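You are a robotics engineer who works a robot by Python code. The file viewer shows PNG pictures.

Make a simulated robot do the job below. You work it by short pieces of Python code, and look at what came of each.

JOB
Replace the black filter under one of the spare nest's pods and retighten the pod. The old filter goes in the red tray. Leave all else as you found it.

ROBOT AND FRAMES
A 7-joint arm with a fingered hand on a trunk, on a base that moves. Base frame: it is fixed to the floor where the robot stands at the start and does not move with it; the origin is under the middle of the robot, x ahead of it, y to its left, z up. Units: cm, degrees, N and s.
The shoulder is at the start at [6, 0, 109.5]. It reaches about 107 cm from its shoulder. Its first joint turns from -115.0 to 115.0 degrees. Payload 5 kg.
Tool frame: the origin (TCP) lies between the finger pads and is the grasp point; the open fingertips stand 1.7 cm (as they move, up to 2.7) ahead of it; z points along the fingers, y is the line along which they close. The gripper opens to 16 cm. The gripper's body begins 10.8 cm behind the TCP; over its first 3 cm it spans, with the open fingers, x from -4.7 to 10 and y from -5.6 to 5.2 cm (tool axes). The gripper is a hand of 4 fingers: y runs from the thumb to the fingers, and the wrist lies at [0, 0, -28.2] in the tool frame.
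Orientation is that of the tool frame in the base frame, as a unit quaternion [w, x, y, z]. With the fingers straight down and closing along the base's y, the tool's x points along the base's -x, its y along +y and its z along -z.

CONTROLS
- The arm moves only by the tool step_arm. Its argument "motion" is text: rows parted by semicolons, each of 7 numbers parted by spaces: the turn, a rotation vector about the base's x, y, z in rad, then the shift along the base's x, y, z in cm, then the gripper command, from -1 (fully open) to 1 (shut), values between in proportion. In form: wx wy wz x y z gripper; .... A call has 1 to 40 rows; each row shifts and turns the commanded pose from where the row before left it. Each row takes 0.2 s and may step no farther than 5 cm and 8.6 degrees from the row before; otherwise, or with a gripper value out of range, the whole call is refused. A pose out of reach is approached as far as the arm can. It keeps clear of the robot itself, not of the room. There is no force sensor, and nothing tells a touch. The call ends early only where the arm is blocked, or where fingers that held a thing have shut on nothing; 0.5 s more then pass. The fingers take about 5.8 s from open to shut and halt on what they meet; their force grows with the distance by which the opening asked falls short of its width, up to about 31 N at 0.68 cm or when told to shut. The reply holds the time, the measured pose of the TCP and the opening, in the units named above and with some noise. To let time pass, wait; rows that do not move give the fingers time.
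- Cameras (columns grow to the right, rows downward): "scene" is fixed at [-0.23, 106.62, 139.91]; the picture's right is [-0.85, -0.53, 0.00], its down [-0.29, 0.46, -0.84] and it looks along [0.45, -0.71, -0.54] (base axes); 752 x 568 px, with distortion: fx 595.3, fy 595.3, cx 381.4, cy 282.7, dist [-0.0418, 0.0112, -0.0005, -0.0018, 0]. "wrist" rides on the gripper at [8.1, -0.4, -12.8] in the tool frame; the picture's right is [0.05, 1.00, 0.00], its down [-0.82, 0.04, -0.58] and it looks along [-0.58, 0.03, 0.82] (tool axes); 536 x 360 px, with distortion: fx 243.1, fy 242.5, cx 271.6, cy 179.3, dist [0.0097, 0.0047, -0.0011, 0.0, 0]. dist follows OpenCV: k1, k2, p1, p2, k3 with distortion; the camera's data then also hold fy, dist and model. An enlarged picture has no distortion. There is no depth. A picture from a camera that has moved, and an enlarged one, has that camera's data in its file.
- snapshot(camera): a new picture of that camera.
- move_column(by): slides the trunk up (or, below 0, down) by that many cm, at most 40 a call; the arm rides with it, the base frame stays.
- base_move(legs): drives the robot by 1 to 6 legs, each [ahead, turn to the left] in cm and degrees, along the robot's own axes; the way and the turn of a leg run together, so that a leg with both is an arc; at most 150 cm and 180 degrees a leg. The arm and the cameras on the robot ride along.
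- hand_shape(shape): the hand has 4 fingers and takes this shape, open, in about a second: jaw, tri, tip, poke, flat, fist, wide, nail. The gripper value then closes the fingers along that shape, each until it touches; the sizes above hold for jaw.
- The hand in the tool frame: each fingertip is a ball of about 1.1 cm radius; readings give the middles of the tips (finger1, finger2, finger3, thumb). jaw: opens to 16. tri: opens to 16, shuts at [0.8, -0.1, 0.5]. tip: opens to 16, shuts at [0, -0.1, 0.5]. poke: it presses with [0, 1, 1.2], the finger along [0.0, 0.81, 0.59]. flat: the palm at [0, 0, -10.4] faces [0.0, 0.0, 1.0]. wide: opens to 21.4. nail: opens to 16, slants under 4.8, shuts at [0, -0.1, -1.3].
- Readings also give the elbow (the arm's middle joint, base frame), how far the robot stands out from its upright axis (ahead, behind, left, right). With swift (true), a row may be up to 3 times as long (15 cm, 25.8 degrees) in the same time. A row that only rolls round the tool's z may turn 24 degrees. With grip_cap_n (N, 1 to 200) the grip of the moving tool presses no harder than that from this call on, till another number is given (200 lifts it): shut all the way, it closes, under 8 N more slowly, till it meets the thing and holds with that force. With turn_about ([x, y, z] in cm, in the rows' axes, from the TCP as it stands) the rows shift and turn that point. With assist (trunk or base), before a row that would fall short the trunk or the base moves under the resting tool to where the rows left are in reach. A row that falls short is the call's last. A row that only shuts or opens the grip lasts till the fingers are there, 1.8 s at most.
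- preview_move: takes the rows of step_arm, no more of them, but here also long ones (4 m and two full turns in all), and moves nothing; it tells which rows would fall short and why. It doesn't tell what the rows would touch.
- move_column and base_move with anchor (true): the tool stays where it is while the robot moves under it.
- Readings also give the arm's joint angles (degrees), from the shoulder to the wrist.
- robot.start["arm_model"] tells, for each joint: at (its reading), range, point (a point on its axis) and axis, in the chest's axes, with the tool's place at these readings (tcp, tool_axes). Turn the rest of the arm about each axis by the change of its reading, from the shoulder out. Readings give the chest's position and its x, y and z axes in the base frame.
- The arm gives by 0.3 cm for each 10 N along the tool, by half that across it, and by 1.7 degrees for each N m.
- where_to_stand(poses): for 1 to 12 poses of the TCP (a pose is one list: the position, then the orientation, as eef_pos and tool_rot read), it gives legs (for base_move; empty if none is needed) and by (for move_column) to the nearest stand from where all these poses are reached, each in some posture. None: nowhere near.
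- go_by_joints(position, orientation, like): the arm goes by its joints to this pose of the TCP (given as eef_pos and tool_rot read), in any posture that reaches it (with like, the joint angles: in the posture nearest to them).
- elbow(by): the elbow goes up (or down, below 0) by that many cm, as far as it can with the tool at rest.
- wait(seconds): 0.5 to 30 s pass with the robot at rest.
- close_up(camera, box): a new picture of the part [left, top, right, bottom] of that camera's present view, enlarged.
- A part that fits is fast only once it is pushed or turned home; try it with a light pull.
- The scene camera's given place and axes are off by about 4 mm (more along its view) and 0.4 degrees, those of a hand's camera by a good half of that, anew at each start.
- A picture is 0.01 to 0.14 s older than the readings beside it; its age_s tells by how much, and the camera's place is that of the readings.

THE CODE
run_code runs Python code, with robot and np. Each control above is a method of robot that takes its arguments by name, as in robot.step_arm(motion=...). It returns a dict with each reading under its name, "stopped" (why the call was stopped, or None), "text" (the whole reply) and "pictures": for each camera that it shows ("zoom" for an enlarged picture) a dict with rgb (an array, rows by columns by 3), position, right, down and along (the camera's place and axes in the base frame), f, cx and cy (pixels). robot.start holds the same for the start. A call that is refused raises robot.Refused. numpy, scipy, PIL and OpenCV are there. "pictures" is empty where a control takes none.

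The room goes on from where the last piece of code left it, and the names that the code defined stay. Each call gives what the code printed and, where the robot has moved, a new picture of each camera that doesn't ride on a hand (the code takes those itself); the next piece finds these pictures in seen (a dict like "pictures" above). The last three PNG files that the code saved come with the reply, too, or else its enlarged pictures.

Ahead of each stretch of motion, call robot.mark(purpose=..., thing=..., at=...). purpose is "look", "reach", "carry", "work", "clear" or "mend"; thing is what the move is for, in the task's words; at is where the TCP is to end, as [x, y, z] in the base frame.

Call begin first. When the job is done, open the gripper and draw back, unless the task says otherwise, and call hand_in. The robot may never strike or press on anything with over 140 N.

Request:
begin()

```text
The code runs in /workdir/runs/start0.
time: 0.0
eef_pos: [50.21, -21.12, 112.32]
tool_rot: [0.001, 0.001, 1.0, 0.0]
grip_width: 16.01
shape: jaw
fingertips: [[2.94, 9.06, 0.72], [0.06, 8.98, 0.72], [-3.01, 8.97, 0.72], [0.01, -9.2, 0.43]]
joint angles: [16.2, 9.3, -10.6, 96.1, -24.5, 89.1, -143.3]
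elbow: [15.39, -3.74, 146.87]
trunk travel left (down, up): [-70.4, 28.6]
robot x, y, heading: [0.06, 0.08, -0.1]
stands out: [56.9, 30.2, 34.5, 34.5]
chest position: [0.0, -0.0, 109.46]
chest axes: [[1.0, 0.0, 0.0], [0.0, 1.0, 0.0], [0.0, 0.0, 1.0]]
at 0 s; pictures: scene
```

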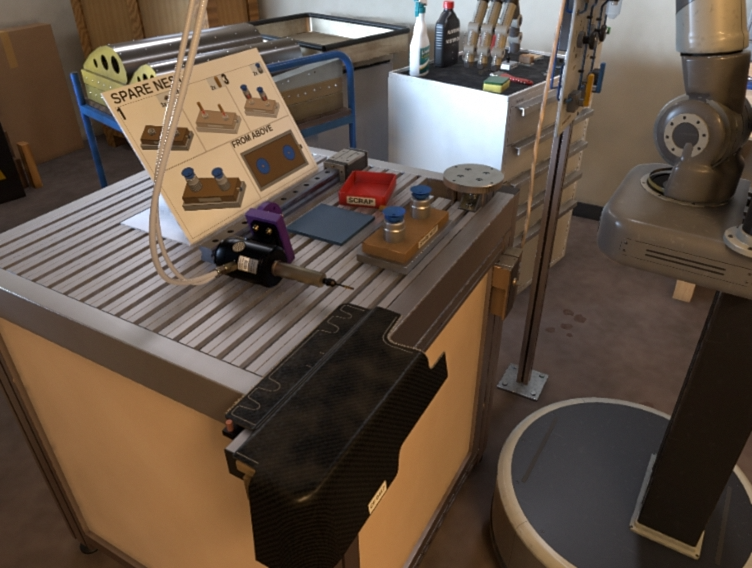

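```python
from PIL import Image
import cv2
print(robot.start.keys())
for k,v in robot.start.items():
    if k not in('pictures',): print(k, v)
def save(p,name,scale=1):
    im=Image.fromarray(np.asarray(p['rgb']).astype(np.uint8))
    if scale!=1: im=im.resize((int(im.width*scale),int(im.height*scale)),Image.LANCZOS)
    im.save(name)
z1=robot.close_up(camera='scene',box=[95,40,335,250])['pictures']['zoom']; save(z1,'a.png')
z2=robot.close_up(camera='scene',box=[330,150,520,290])['pictures']['zoom']; save(z2,'b.png')
w0=robot.snapshot(camera='wrist')['pictures']['wrist']; save(w0,'c.png',2)
print({k:v for k,v in z2.items() if k!='rgb'}, z2['rgb'].shape)
print({k:v for k,v in w0.items() if k!='rgb'})
```

```text
dict_keys(['stopped', 'text', 'time', 'eef_pos', 'tool_rot', 'grip_width', 'shape', 'fingertips', 'joint angles', 'elbow', 'trunk travel left (down, up)', 'robot x, y, heading', 'stands out', 'chest position', 'chest axes', 'pictures', 'arm_model'])
stopped None
text time: 0.0
eef_pos: [50.21, -21.12, 112.32]
tool_rot: [0.001, 0.001, 1.0, 0.0]
grip_width: 16.01
shape: jaw
fingertips: [[2.94, 9.06, 0.72], [0.06, 8.98, 0.72], [-3.01, 8.97, 0.72], [0.01, -9.2, 0.43]]
joint angles: [16.2, 9.3, -10.6, 96.1, -24.5, 89.1, -143.3]
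elbow: [15.39, -3.74, 146.87]
trunk travel left (down, up): [-70.4, 28.6]
robot x, y, heading: [0.06, 0.08, -0.1]
stands out: [56.9, 30.2, 34.5, 34.5]
chest position: [0.0, -0.0, 109.46]
chest axes: [[1.0, 0.0, 0.0], [0.0, 1.0, 0.0], [0.0, 0.0, 1.0]]
time 0.0
eef_pos [50.21, -21.12, 112.32]
tool_rot [0.001, 0.001, 1.0, 0.0]
grip_width 16.01
shape jaw
fingertips [[2.94, 9.06, 0.72], [0.06, 8.98, 0.72], [-3.01, 8.97, 0.72], [0.01, -9.2, 0.43]]
joint angles [16.2, 9.3, -10.6, 96.1, -24.5, 89.1, -143.3]
elbow [15.39, -3.74, 146.87]
trunk travel left (down, up) [-70.4, 28.6]
robot x, y, heading [0.06, 0.08, -0.1]
stands out [56.9, 30.2, 34.5, 34.5]
chest position [0.0, -0.0, 109.46]
chest axes [[1.0, 0.0, 0.0], [0.0, 1.0, 0.0], [0.0, 0.0, 1.0]]
arm_model {'at': [16.17, 9.26, -10.63, 96.06, -24.47, 89.14, -143.34], 'range': [[-112.0, 112.0], [-18.0, 155.0], [-147.0, 147.0], [2.0, 147.0], [-164.0, 164.0], [-164.0, 164.0], [-172.0, 172.0]], 'point': [[6.0, 0.0, -9.99], [6.0, 0.0, 0.01], [7.79, -0.52, 11.46], [15.45, -3.5, 37.57], [27.23, -9.4, 38.09], [50.2, -21.16, 31.11], [50.2, -21.16, 24.11]], 'axis': [[0.0, 0.0, -1.0], [0.2784, 0.9605, 0.0], [0.1545, -0.0448, 0.987], [0.4485, 0.8933, -0.0297], [0.8591, -0.44, -0.2613], [0.6947, 0.5169, -0.5002], [0.0, -0.0001, -1.0]], 'slides': [False, False, False, False, False, False, False], 'tcp': [50.2, -21.16, 2.93], 'tool_axes': [[-1.0, 0.0002, 0.0], [0.0002, 1.0, -0.0001], [0.0, -0.0001, -1.0]]}
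{'position': array([ -0.23, 106.62, 139.91]), 'right': array([-0.8474, -0.531 ,  0.    ]), 'down': array([-0.2879,  0.4594, -0.8403]), 'along': array([ 0.4462, -0.712 , -0.5422]), 'f': 2346.2, 'cx': 202.5, 'cy': 531.9, 'age_s': 0.044} (567, 752, 3)
{'position': array([ 42.23, -21.43, 125.16]), 'right': array([-5.300e-02,  9.986e-01, -1.000e-04]), 'down': array([0.8159, 0.0433, 0.5765]), 'along': array([ 0.5757,  0.0305, -0.8171]), 'f': 243.1, 'cx': 271.6, 'cy': 179.3, 'fy': 242.5, 'dist': array([ 0.0097,  0.0047, -0.0011,  0.    ,  0.    ]), 'model': 'radial', 'age_s': 0.03}
at 0 s; pictures: a.png, b.png, c.png
```

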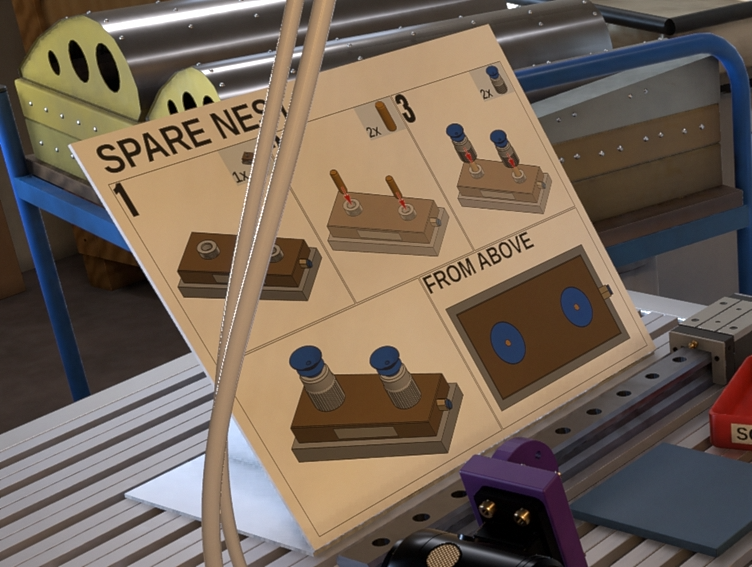

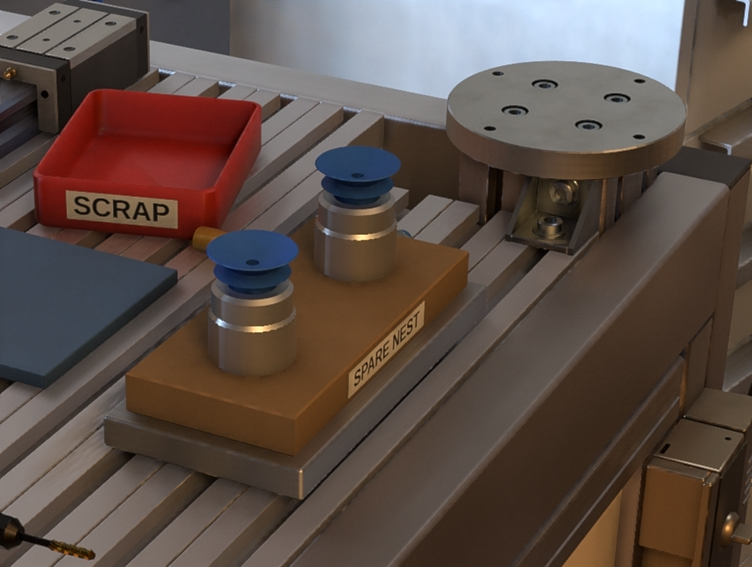

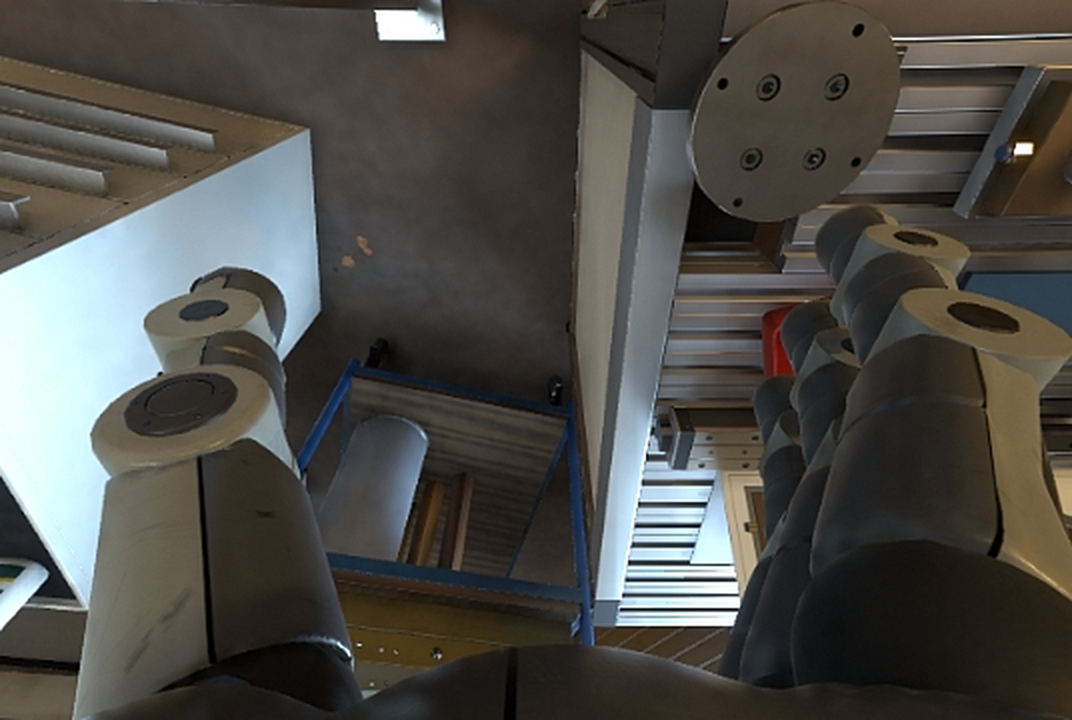

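```python
z3=robot.close_up(camera='scene',box=[365,175,455,245])['pictures']['zoom']; save(z3,'a.png',1.5)
z4=robot.close_up(camera='scene',box=[190,55,300,140])['pictures']['zoom']; save(z4,'b.png',1.5)
z5=robot.close_up(camera='scene',box=[170,120,320,220])['pictures']['zoom']; save(z5,'c.png',1.5)
```

```text
at 0 s; pictures: a.png, b.png, c.png
```

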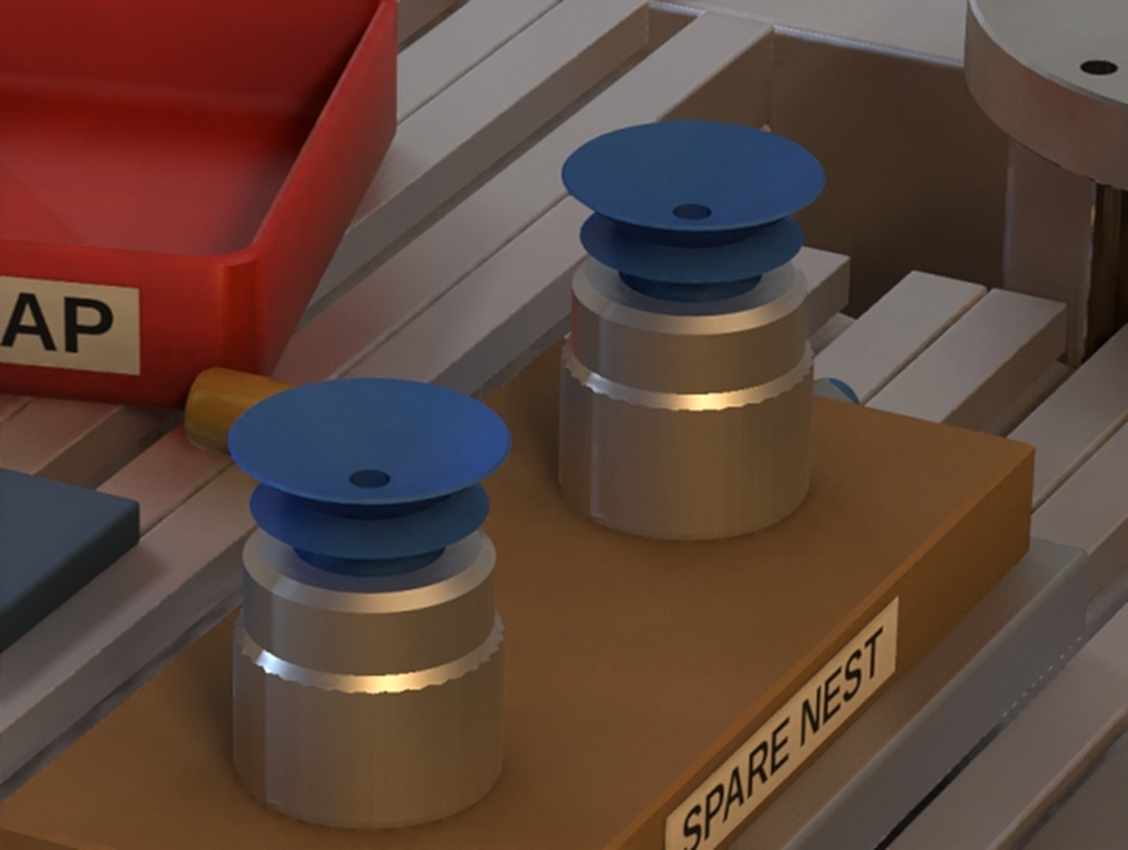

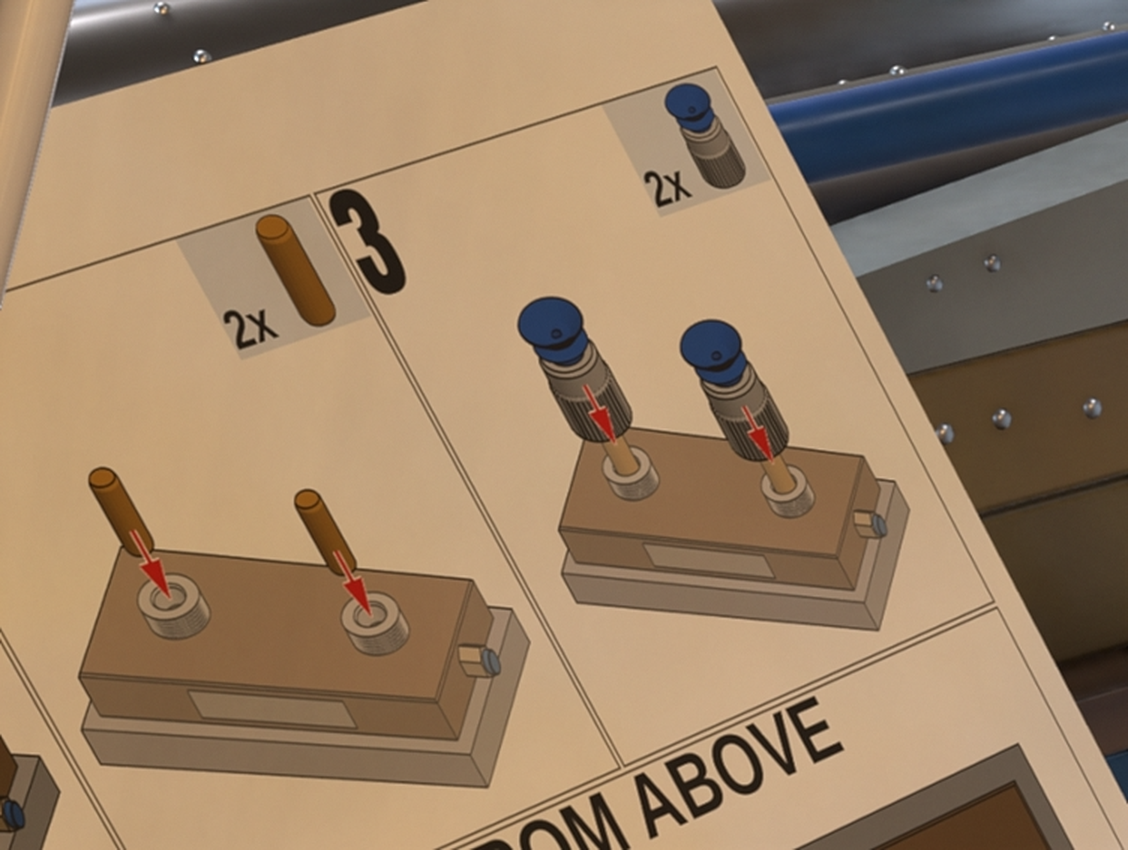

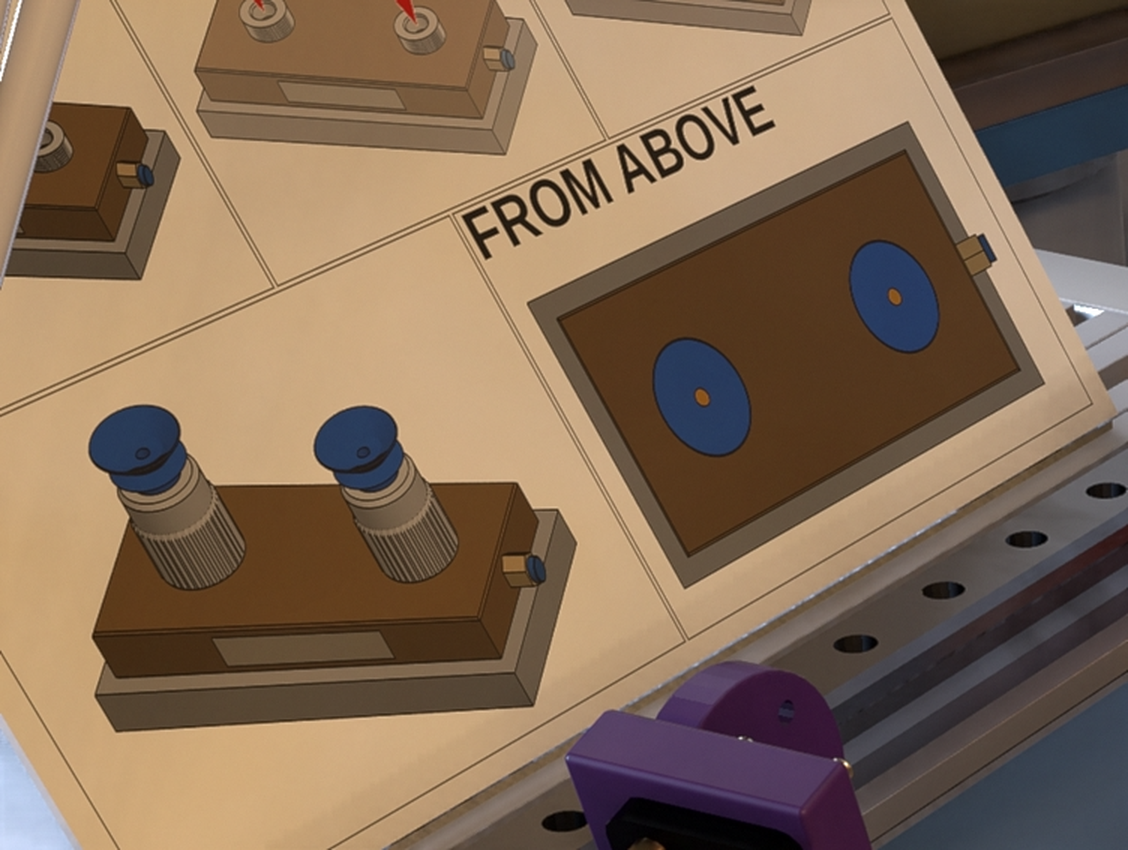

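```python
from scipy.spatial.transform import Rotation as Rot
from scipy.optimize import least_squares
np.set_printoptions(precision=2,suppress=True)
def Kd(p):
    K=np.array([[p['f'],0,p['cx']],[0,p.get('fy',p['f']),p['cy']],[0,0,1.]])
    d=np.array(p.get('dist',np.zeros(5)),float)
    return K,d
def Rc(p): return np.array([p['right'],p['down'],p['along']],float)
def ray(p,u,v):
    K,d=Kd(p)
    x=cv2.undistortPoints(np.array([[[u,v]]],float),K,d)[0,0]
    r=Rc(p).T@np.array([x[0],x[1],1]); return np.array(p['position'],float), r/np.linalg.norm(r)
def proj(p,X):
    K,d=Kd(p); X=np.atleast_2d(np.array(X,float))
    Xc=(X-np.array(p['position']))@Rc(p).T
    return cv2.projectPoints(Xc.reshape(-1,1,3),np.zeros(3),np.zeros(3),K,d)[0].reshape(-1,2)
def onz(p,u,v,z):
    o,r=ray(p,u,v); return o+r*(z-o[2])/r[2]
def tri(obs):
    A=np.zeros((3,3));b=np.zeros(3);rs=[]
    for p,u,v in obs:
        o,r=ray(p,u,v);M=np.eye(3)-np.outer(r,r);A+=M;b+=M@o;rs.append((o,M))
    X=np.linalg.solve(A,b)
    return X,[round(float(np.linalg.norm(M@(X-o))),2) for o,M in rs]
W=[(858,30),(722,84),(738,202),(856,162)]
S=[(640,137),(640,81),(498,73),(490,128)]
for w,s in zip(W,S):
    print(tri([(w0,w[0]/2-.25,w[1]/2-.25),(z2,*s)]))
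W=[(768,87),(837,87),(750,158),(814,158)]
S=[(617,98),(588,125),(544,84),(514,110)]
for w,s in zip(W,S):
    print(tri([(w0,w[0]/2-.25,w[1]/2-.25),(z2,*s)]))
wz=robot.close_up(camera='wrist',box=[436,20,536,130])['pictures']['zoom']; save(wz,'a.png',2)
print(wz['rgb'].shape)
```

```text
(array([41.76, -3.12, 90.41]), [0.38, 0.38])
(array([ 44.82, -10.3 ,  90.43]), [0.37, 0.37])
(array([51.98, -7.24, 90.47]), [0.33, 0.33])
(array([48.97, -0.09, 90.43]), [0.34, 0.34])
(array([44.89, -7.4 , 90.42]), [0.34, 0.34])
(array([44.7 , -3.14, 90.43]), [0.34, 0.34])
(array([49.11, -7.23, 90.4 ]), [0.28, 0.28])
(array([48.89, -2.97, 90.43]), [0.29, 0.29])
(357, 536, 3)
at 0 s; pictures: a.png
```

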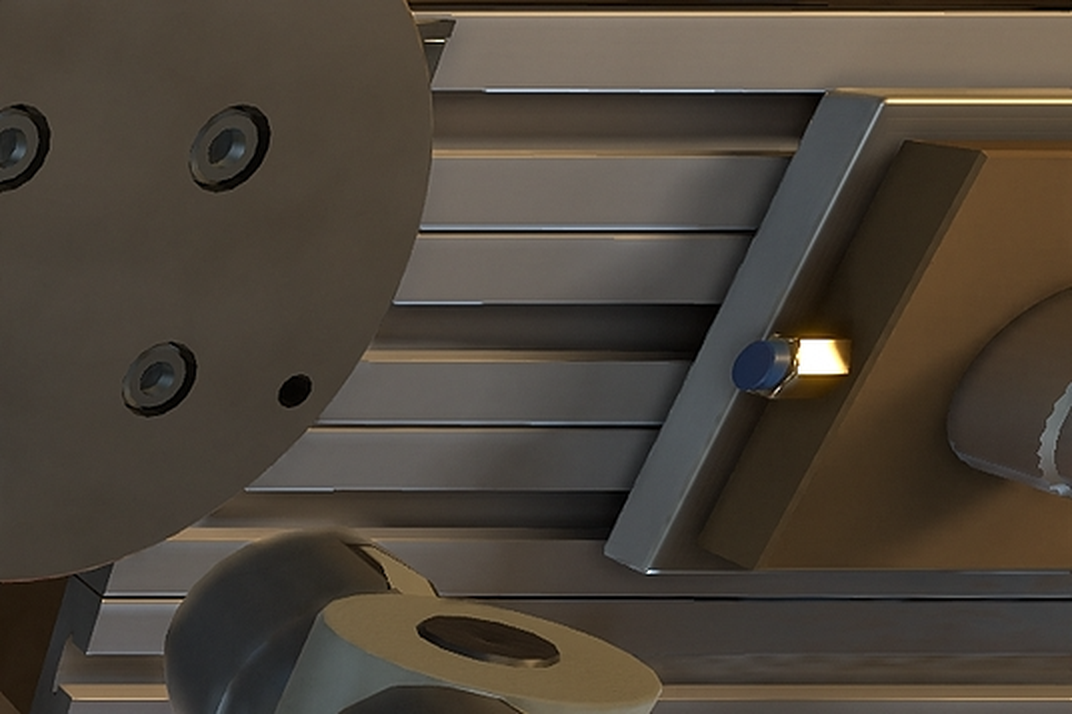

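```python
c,_=tri([(wz,985/2,152/2),(z3,1034/1.5,447/1.5)]);print(c,_)
print(tri([(wz,884/2,100/2),(z3,1086/1.5,551/1.5)]))
zt=c[2]
for n,uv in dict(a=(468,250),b=(295,419),c=(126,373)).items(): print(n,onz(z2,*uv,zt))
B=onz(z2,295,419,zt)
for dz in (0,-1,-2,-2.5,-3,-4,-4.5): print(dz,proj(z2,B+[0,0,dz]))
# pod bottoms
for n,uv in dict(near=(368/1.5,762/1.5),far=(684/1.5,485/1.5)).items():
    P=onz(z3,*uv,zt);print(n,P)
    for dz in (3,4,5,6,7,8): print(dz,proj(z3,P+[0,0,dz])*1.5)
    print('cm/px',(P-z3['position'])@z3['along']/z3['f']/1.5)
```

```text
[44.05 12.18 89.51] [0.37, 0.37]
(array([43.37, 11.41, 87.51]), [0.37, 0.37])
a [43.74 12.12 89.51]
b [42.63 30.78 89.51]
c [51.01 31.24 89.51]
0 [[294.91 419.13]]
-1 [[294.42 439.26]]
-2 [[293.92 459.17]]
-2.5 [[293.68 469.05]]
-3 [[293.44 478.87]]
-4 [[292.96 498.36]]
-4.5 [[292.72 508.03]]
near [47.16 26.81 89.51]
3 [[370.1  578.53]]
4 [[370.91 515.95]]
5 [[371.73 452.72]]
6 [[372.56 388.8 ]]
7 [[373.4  324.21]]
8 [[374.24 258.92]]
cm/px 0.014604541709509707
far [47.65 16.42 89.51]
3 [[690.56 310.06]]
4 [[692.89 250.47]]
5 [[695.23 190.3 ]]
6 [[697.6  129.53]]
7 [[700.    68.15]]
8 [[702.42   6.17]]
cm/px 0.01566073572675686
at 0 s; pictures: none, as the robot has not moved
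```

```python
s0=robot.start['pictures']['scene']
ZT=86.0
for n,(uv,z) in dict(mat1=((178,270),86.6),mat2=((45,377),86.6),tray1=((33,175),89),tray2=((218,192),89),tray3=((260,104),89),tray4=((92,90),89),filt=((200,238),86.6)).items(): print(n,onz(z2,*uv,z))
for n,(uv,z) in dict(mat3=((322,204),86.6),mat4=((289,226),86.6),bit=((353,288),90),spind=((245,262),90),purple=((265,210),97),board_bl=((193,244),86),board_br=((319,170),86)).items(): print(n,onz(s0,*uv,z))
z6=robot.close_up(camera='scene',box=[130,150,400,330])['pictures']['zoom']; save(z6,'a.png',1.5)
z7=robot.close_up(camera='scene',box=[330,0,752,320])['pictures']['zoom']; save(z7,'b.png',1.5)
```

```text
mat1 [57.69 16.53 86.6 ]
mat2 [56.95 29.22 86.6 ]
tray1 [67.49 15.27 89.  ]
tray2 [58.17 11.93 89.  ]
tray3 [62.33  0.75 89.  ]
tray4 [71.42  4.05 89.  ]
filt [58.72 12.8  86.6 ]
mat3 [70.12 17.6  86.6 ]
mat4 [69.59 28.94 86.6 ]
bit [43.72 44.64 90.  ]
spind [63.07 47.64 90.  ]
purple [62.97 41.76 97.  ]
board_bl [80.93 43.2  86.  ]
board_br [82.78  1.96 86.  ]
at 0 s; pictures: a.png, b.png
```

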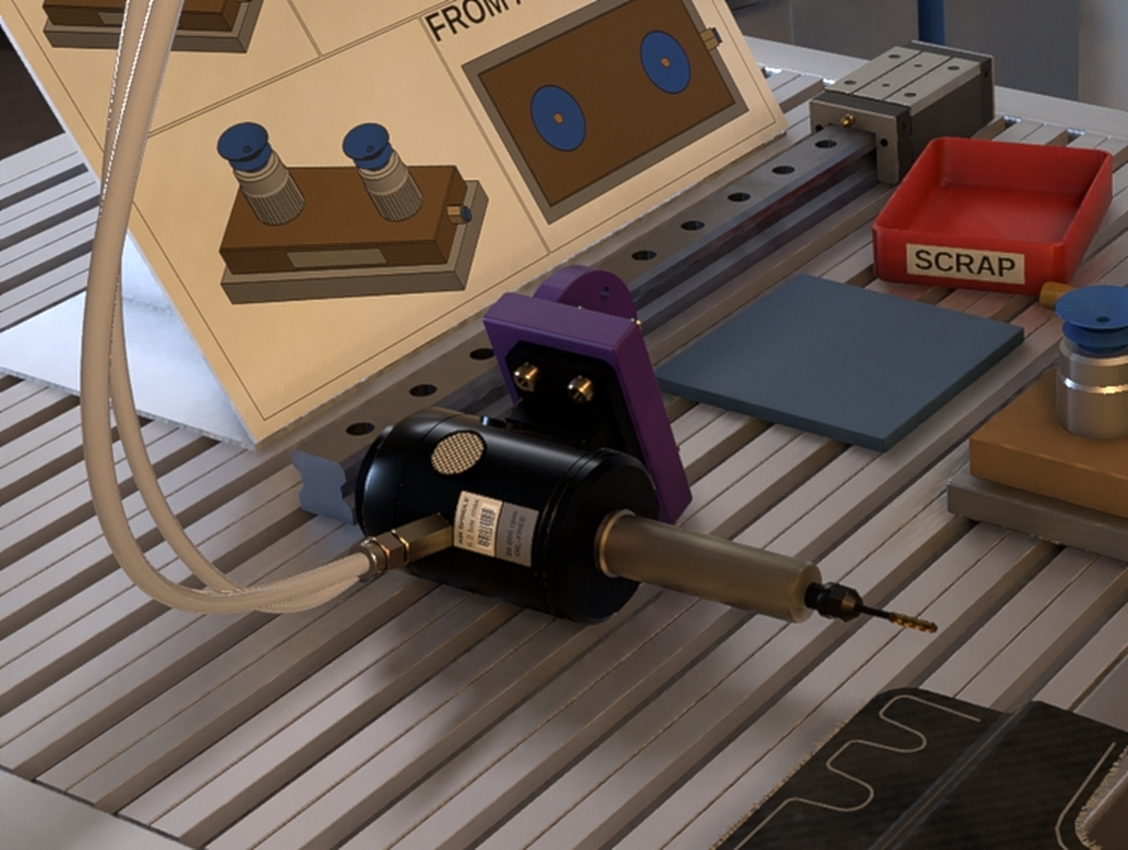

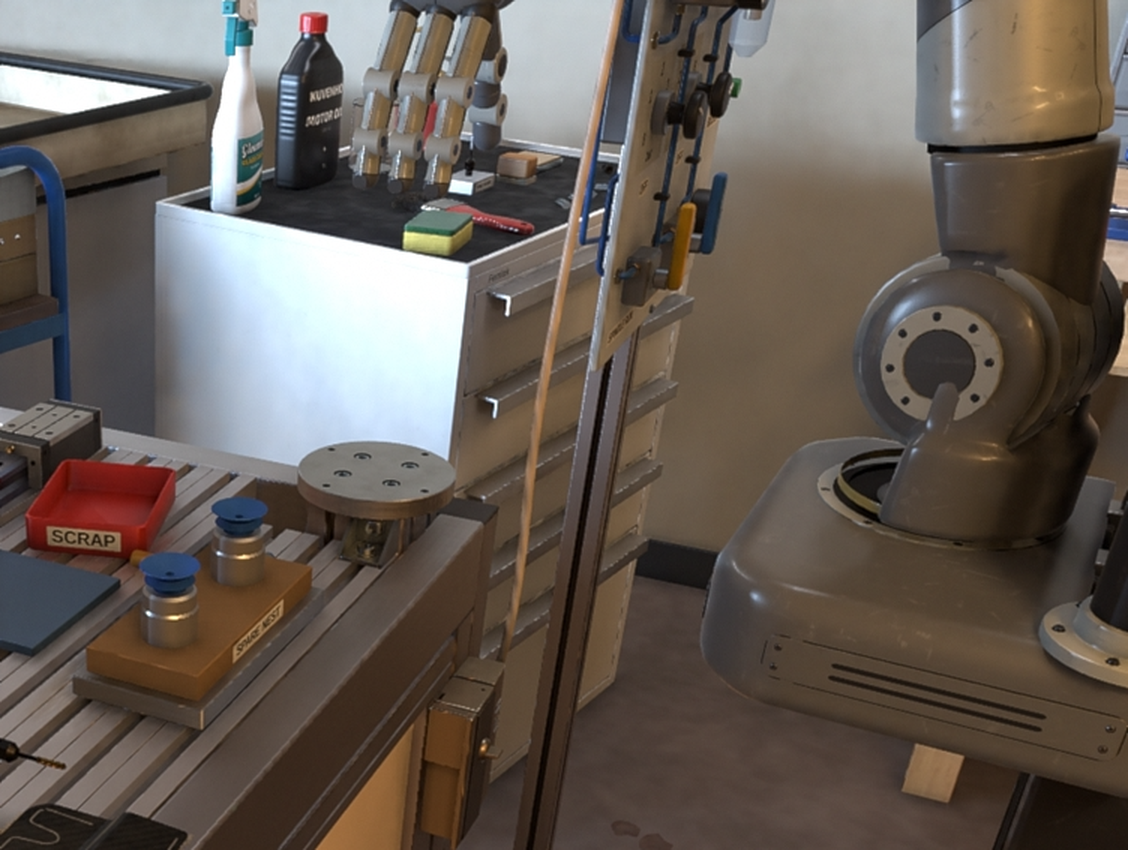

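```python
R0=Rot.from_quat([0,1,0,0])
def Rq(q): return Rot.from_quat([q[1],q[2],q[3],q[0]])
def qR(R): q=R.as_quat(); return [q[3],q[0],q[1],q[2]]
def Ry(yaw): return Rot.from_euler('z',yaw,degrees=True)*R0
st=dict(p=np.array([50.2,-21.15,112.35]),yaw=0.,g=-1.,last=robot.start)
def gw(w): return float(np.clip(1-w/8,-1,1))
def fmt(rows): return '; '.join(' '.join('%.5f'%x for x in r) for r in rows)
def show(r):
    R=Rq(r['tool_rot']); e=(R*R0.inv()).as_euler('zyx',degrees=True)
    print('t',r['time'],'stop',r['stopped'],'pos',r['eef_pos'],'yaw/tilt',e,'w',r['grip_width'],'\n  J',r['joint angles'],'elbow',r['elbow'],'\n  tips',r['fingertips'])
def run(rows,**kw):
    r=robot.step_arm(motion=fmt(rows),**kw); st['last']=r; show(r); return r
def seg(p,yaw=None,g=None,v=3.5,w=8.0,n=None,ramp=True):
    p=np.array(p,float); yaw=st['yaw'] if yaw is None else yaw; g=st['g'] if g is None else g
    d=p-st['p']; dy=yaw-st['yaw']
    if n is None: n=max(1,int(np.ceil(max(np.linalg.norm(d)/v,abs(dy)/w))))
    rows=[[0,0,np.radians(dy/n),*(d/n),(st['g']+(g-st['g'])*(i+1)/n) if ramp else g] for i in range(n)]
    st.update(p=p,yaw=yaw,g=g); return rows
pics={}
def wrist(name,box=None):
    r=robot.snapshot(camera='wrist') if box is None else robot.close_up(camera='wrist',box=[int(b) for b in box])
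    p=dict(r['pictures']['wrist' if box is None else 'zoom']); p['tcp']=r.get('eef_pos',st['last']['eef_pos']); p['rot']=r.get('tool_rot',st['last']['tool_rot']); pics[name]=p; return p
def scene(name,box):
    p=robot.close_up(camera='scene',box=[int(b) for b in box])['pictures']['zoom']; pics[name]=p; return p
robot.mark(purpose='look',thing="the spare nest's pods",at=[52,21.5,108])
r=run(seg([51.4,7.3,109.45],v=4.2))
print(r['pictures'].keys())
save(wrist('w1'),'a.png',2)
wrist('w1a',[230,0,410,120]); wrist('w1b',[210,70,390,190])
r=run(seg([52,21.5,108],v=4.2))
save(wrist('w2'),'b.png',2)
save(wrist('w2a',[180,0,360,120]),'c.png',2)
```

```text
t 1.9 stop None pos [51.38, 7.21, 109.6] yaw/tilt [ 0.    0.   -0.11] w 16.01 
  J [-4.3, 5.8, 5.2, 104.5, -24.6, 82.8, -104.0] elbow [13.86, 0.8, 147.63] 
  tips [[3.07, 9.03, 0.54], [0.01, 9.0, 0.67], [-3.0, 8.91, 0.62], [0.01, -9.2, 0.43]]
dict_keys([])
t 3.3 stop None pos [52.19, 21.46, 108.11] yaw/tilt [ 0.    0.   -0.11] w 16.01 
  J [-14.8, 13.4, 12.0, 97.2, -26.8, 82.7, -86.2] elbow [17.87, 4.21, 145.94] 
  tips [[3.07, 9.03, 0.54], [0.01, 9.0, 0.67], [-3.0, 8.91, 0.62], [0.01, -9.2, 0.43]]
at 3 s; pictures: scene, a.png, b.png, c.png
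```

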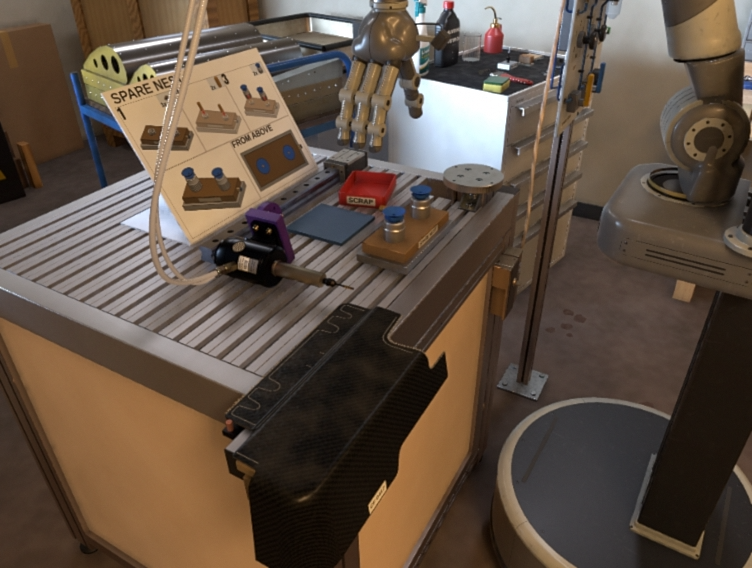

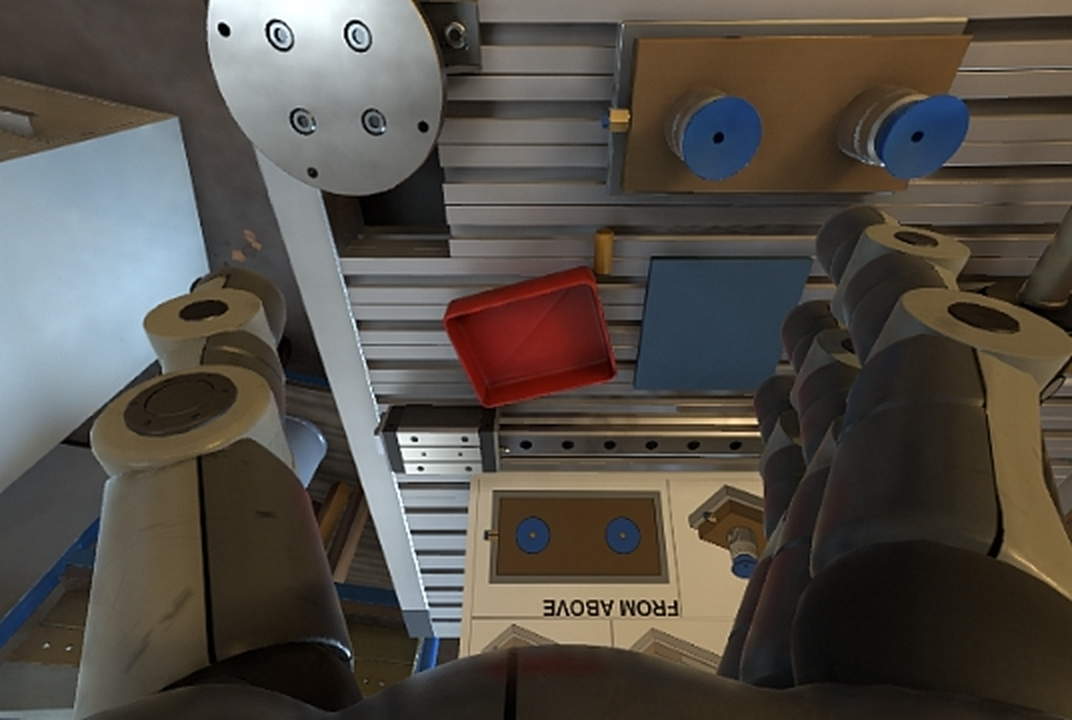

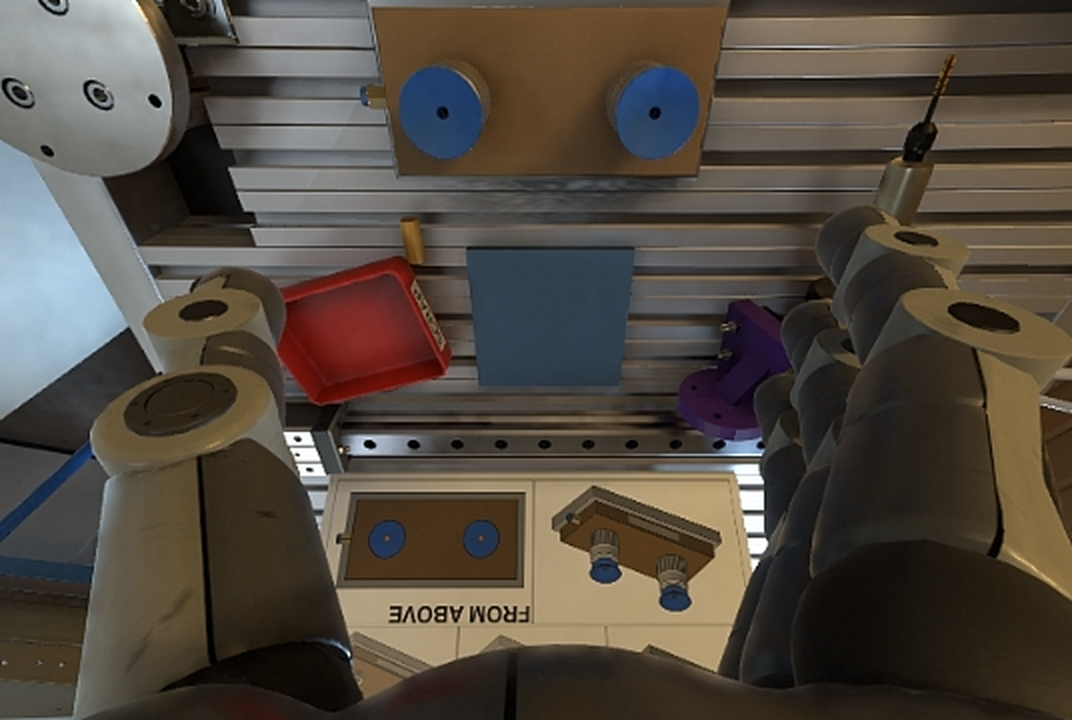

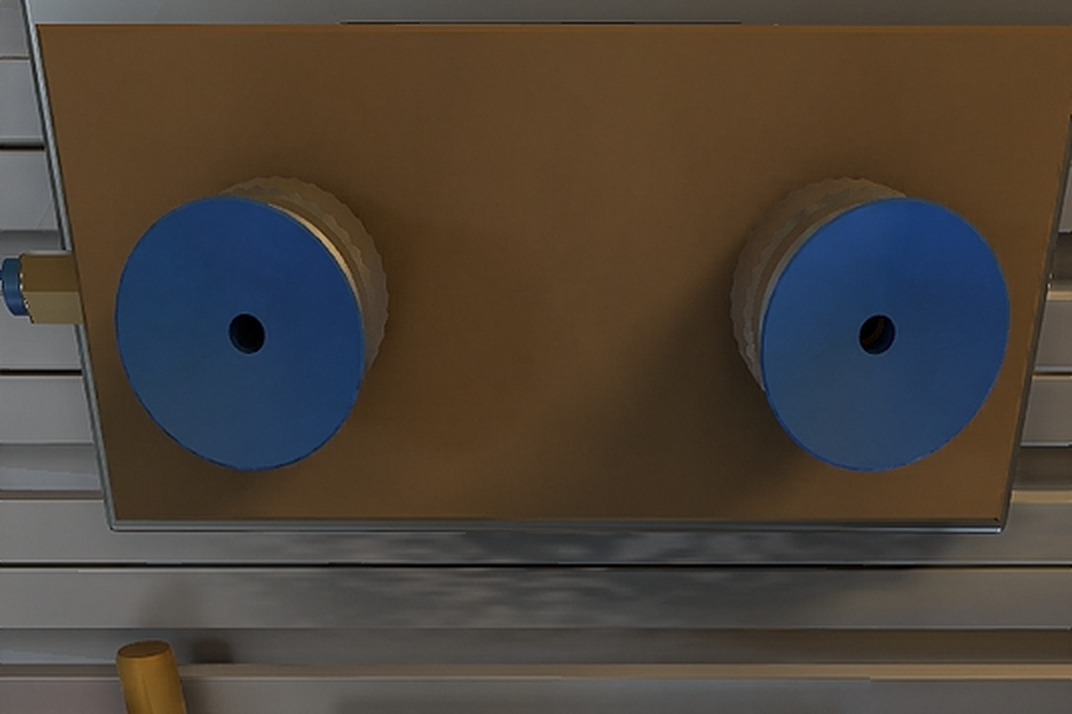

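```python
a=wrist('w2L',[177,26,267,86]); b=wrist('w2R',[282,26,372,86]); f=wrist('w2F',[162,90,252,150])
def crop(p,u,v,h,s,gain=1,gamma=1):
    im=np.asarray(p['rgb']).astype(float)[int(v-h):int(v+h),int(u-h):int(u+h)]
    im=np.clip(255*(im*gain/255)**gamma,0,255).astype(np.uint8)
    return cv2.resize(im,None,fx=s,fy=s,interpolation=cv2.INTER_CUBIC)
Image.fromarray(np.hstack([crop(a,268,180,40,7,2,.7),crop(b,268,180,40,7,2,.7)])).save('a.png')
save(f,'b.png',2); save(pics['w1b'],'c.png',2)
```

```text
at 3 s; pictures: a.png, b.png, c.png
```

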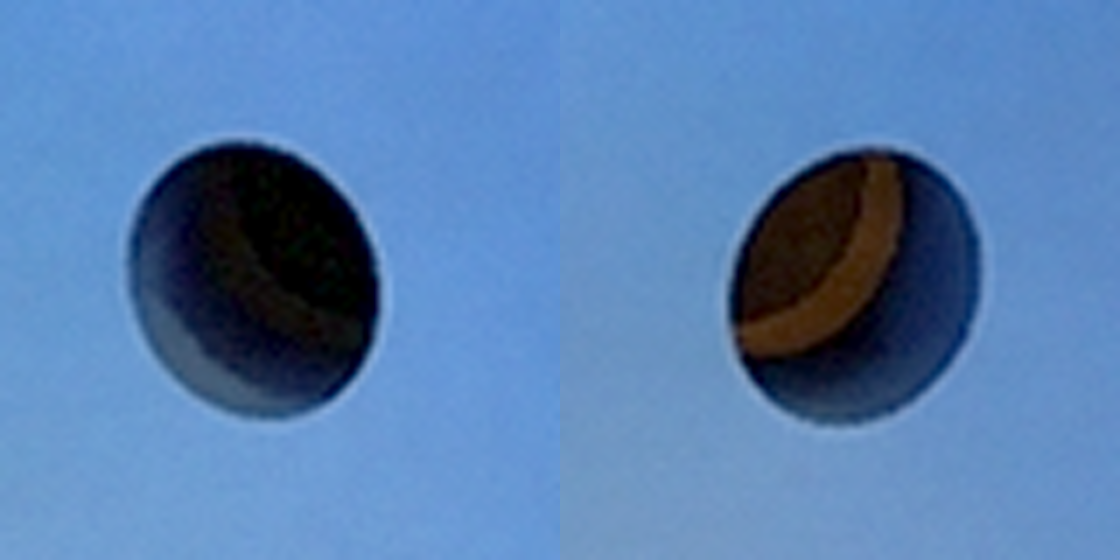

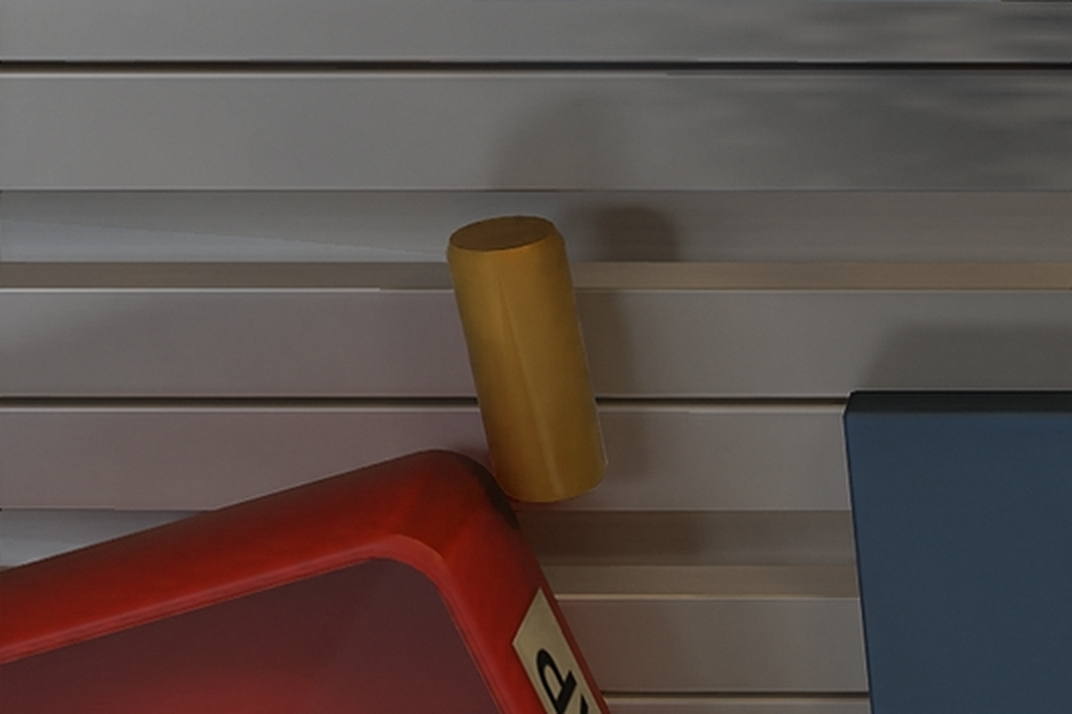

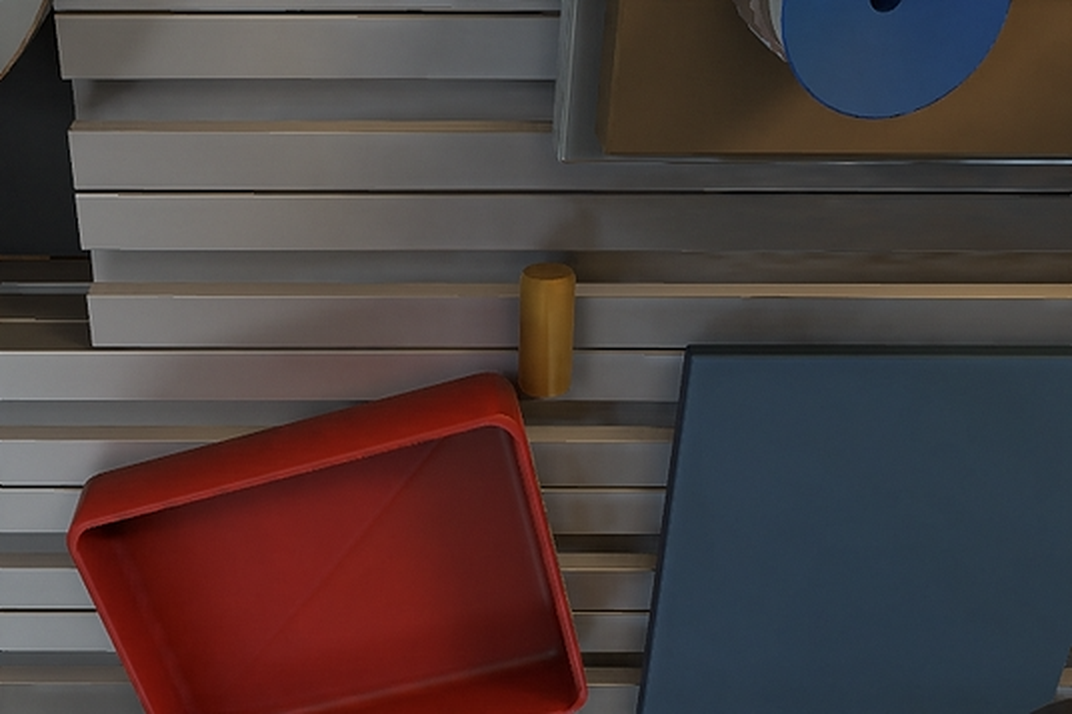

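```python
def darkc(p,u,v,h=30,ch=2,frac=.55):
    im=np.asarray(p['rgb']).astype(float)[:,:,ch]
    u0,v0=max(0,int(u-h)),max(0,int(v-h)); s=im[v0:int(v+h),u0:int(u+h)]
    m=(s<np.median(s)*frac).astype(np.uint8)
    cs,_=cv2.findContours(m,cv2.RETR_EXTERNAL,cv2.CHAIN_APPROX_NONE); c=max(cs,key=cv2.contourArea)
    M=cv2.moments(cv2.convexHull(c)); return u0+M['m10']/M['m00'],v0+M['m01']/M['m00']
save(pics['w1a'],'a.png',2)
hL=darkc(a,268,180,40); hR=darkc(b,268,180,40); print(hL,hR)
w1=pics['w1'];w2=pics['w2']
h1L=darkc(w1,359,68.5,9);h1R=darkc(w1,459,68,9);print(h1L,h1R)
print(tri([(a,*hL),(w1,*h1L)]),tri([(b,*hR),(w1,*h1R)]))
print(tri([(a,*hL),(w1,*h1L),(z3,692/1.5,212/1.5)]),tri([(b,*hR),(w1,*h1R),(z3,369/1.5,479/1.5)]))
w1b=pics['w1b']
print('filter end',tri([(f,502/2,233/2),(w1b,548/2,271/2)]))
print('mat corner',tri([(f,846/2,415/2),(w1b,690/2,355/2)]),tri([(f,846/2,415/2),(w1b,690/2,355/2),(z3,139/1.5,502/1.5)]))
print('nest corner',tri([(pics['w2a'],117/2,519/2),(w1b,609/2,152/2)]))
print('tray corner',tri([(f,420/2,555/2),(w1b,515/2,425/2)]))
print({k:v for k,v in w1.items() if k!='rgb'});print({k:v for k,v in w1b.items() if k!='rgb'});print({k:v for k,v in a.items() if k!='rgb'});print({k:v for k,v in f.items() if k!='rgb'})
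save(scene('s2hand',[310,0,470,165]),'b.png',1.5)
```

```text
(263.9823816265534, 179.4642126789366) (269.5762286073167, 180.31527712356728)
(358.9166666666667, 68.40625) (458.1794871794872, 67.92307692307692)
(array([48.37, 16.26, 94.41]), [0.02, 0.02]) (array([47.86, 26.66, 94.38]), [0.01, 0.01])
(array([48.23, 16.21, 94.07]), [0.21, 0.22, 0.4]) (array([47.72, 26.69, 94.07]), [0.18, 0.24, 0.41])
filter end (array([56.62, 11.96, 86.72]), [0.02, 0.02])
mat corner (array([58.77, 16.  , 86.6 ]), [0.03, 0.03]) (array([58.62, 15.93, 86.35]), [0.27, 0.22, 0.48])
nest corner (array([52.72, 12.53, 89.85]), [0.04, 0.04])
tray corner (array([59.69, 11.25, 89.3 ]), [0.01, 0.01])
{'position': array([ 43.53,   6.86, 122.42]), 'right': array([-0.05,  1.  , -0.  ]), 'down': array([0.82, 0.04, 0.58]), 'along': array([ 0.57,  0.02, -0.82]), 'f': 243.1, 'cx': 271.6, 'cy': 179.3, 'fy': 242.5, 'dist': array([ 0.01,  0.  , -0.  ,  0.  ,  0.  ]), 'model': 'radial', 'age_s': 0.036, 'tcp': [51.38, 7.21, 109.6], 'rot': [0.0, 0.0, 1.0, -0.001]}
{'position': array([ 43.53,   6.86, 122.42]), 'right': array([-0.05,  1.  , -0.  ]), 'down': array([0.82, 0.04, 0.58]), 'along': array([ 0.57,  0.02, -0.82]), 'f': 724.7, 'cx': 183.6, 'cy': 325.2, 'age_s': 0.036, 'tcp': [51.38, 7.21, 109.6], 'rot': [0.0, 0.0, 1.0, -0.001]}
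{'position': array([ 44.16,  21.02, 120.97]), 'right': array([-0.05,  1.  , -0.  ]), 'down': array([0.82, 0.04, 0.58]), 'along': array([ 0.58,  0.03, -0.82]), 'f': 1453.7, 'cx': 563.2, 'cy': 913.1, 'age_s': 0.05, 'tcp': [52.19, 21.46, 108.11], 'rot': [0.0, 0.0, 1.0, -0.001]}
{'position': array([ 44.16,  21.02, 120.97]), 'right': array([-0.05,  1.  , -0.  ]), 'down': array([0.82, 0.04, 0.58]), 'along': array([ 0.58,  0.03, -0.82]), 'f': 1446.5, 'cx': 651.2, 'cy': 531.3, 'age_s': 0.05, 'tcp': [52.19, 21.46, 108.11], 'rot': [0.0, 0.0, 1.0, -0.001]}
at 3 s; pictures: a.png, b.png
```

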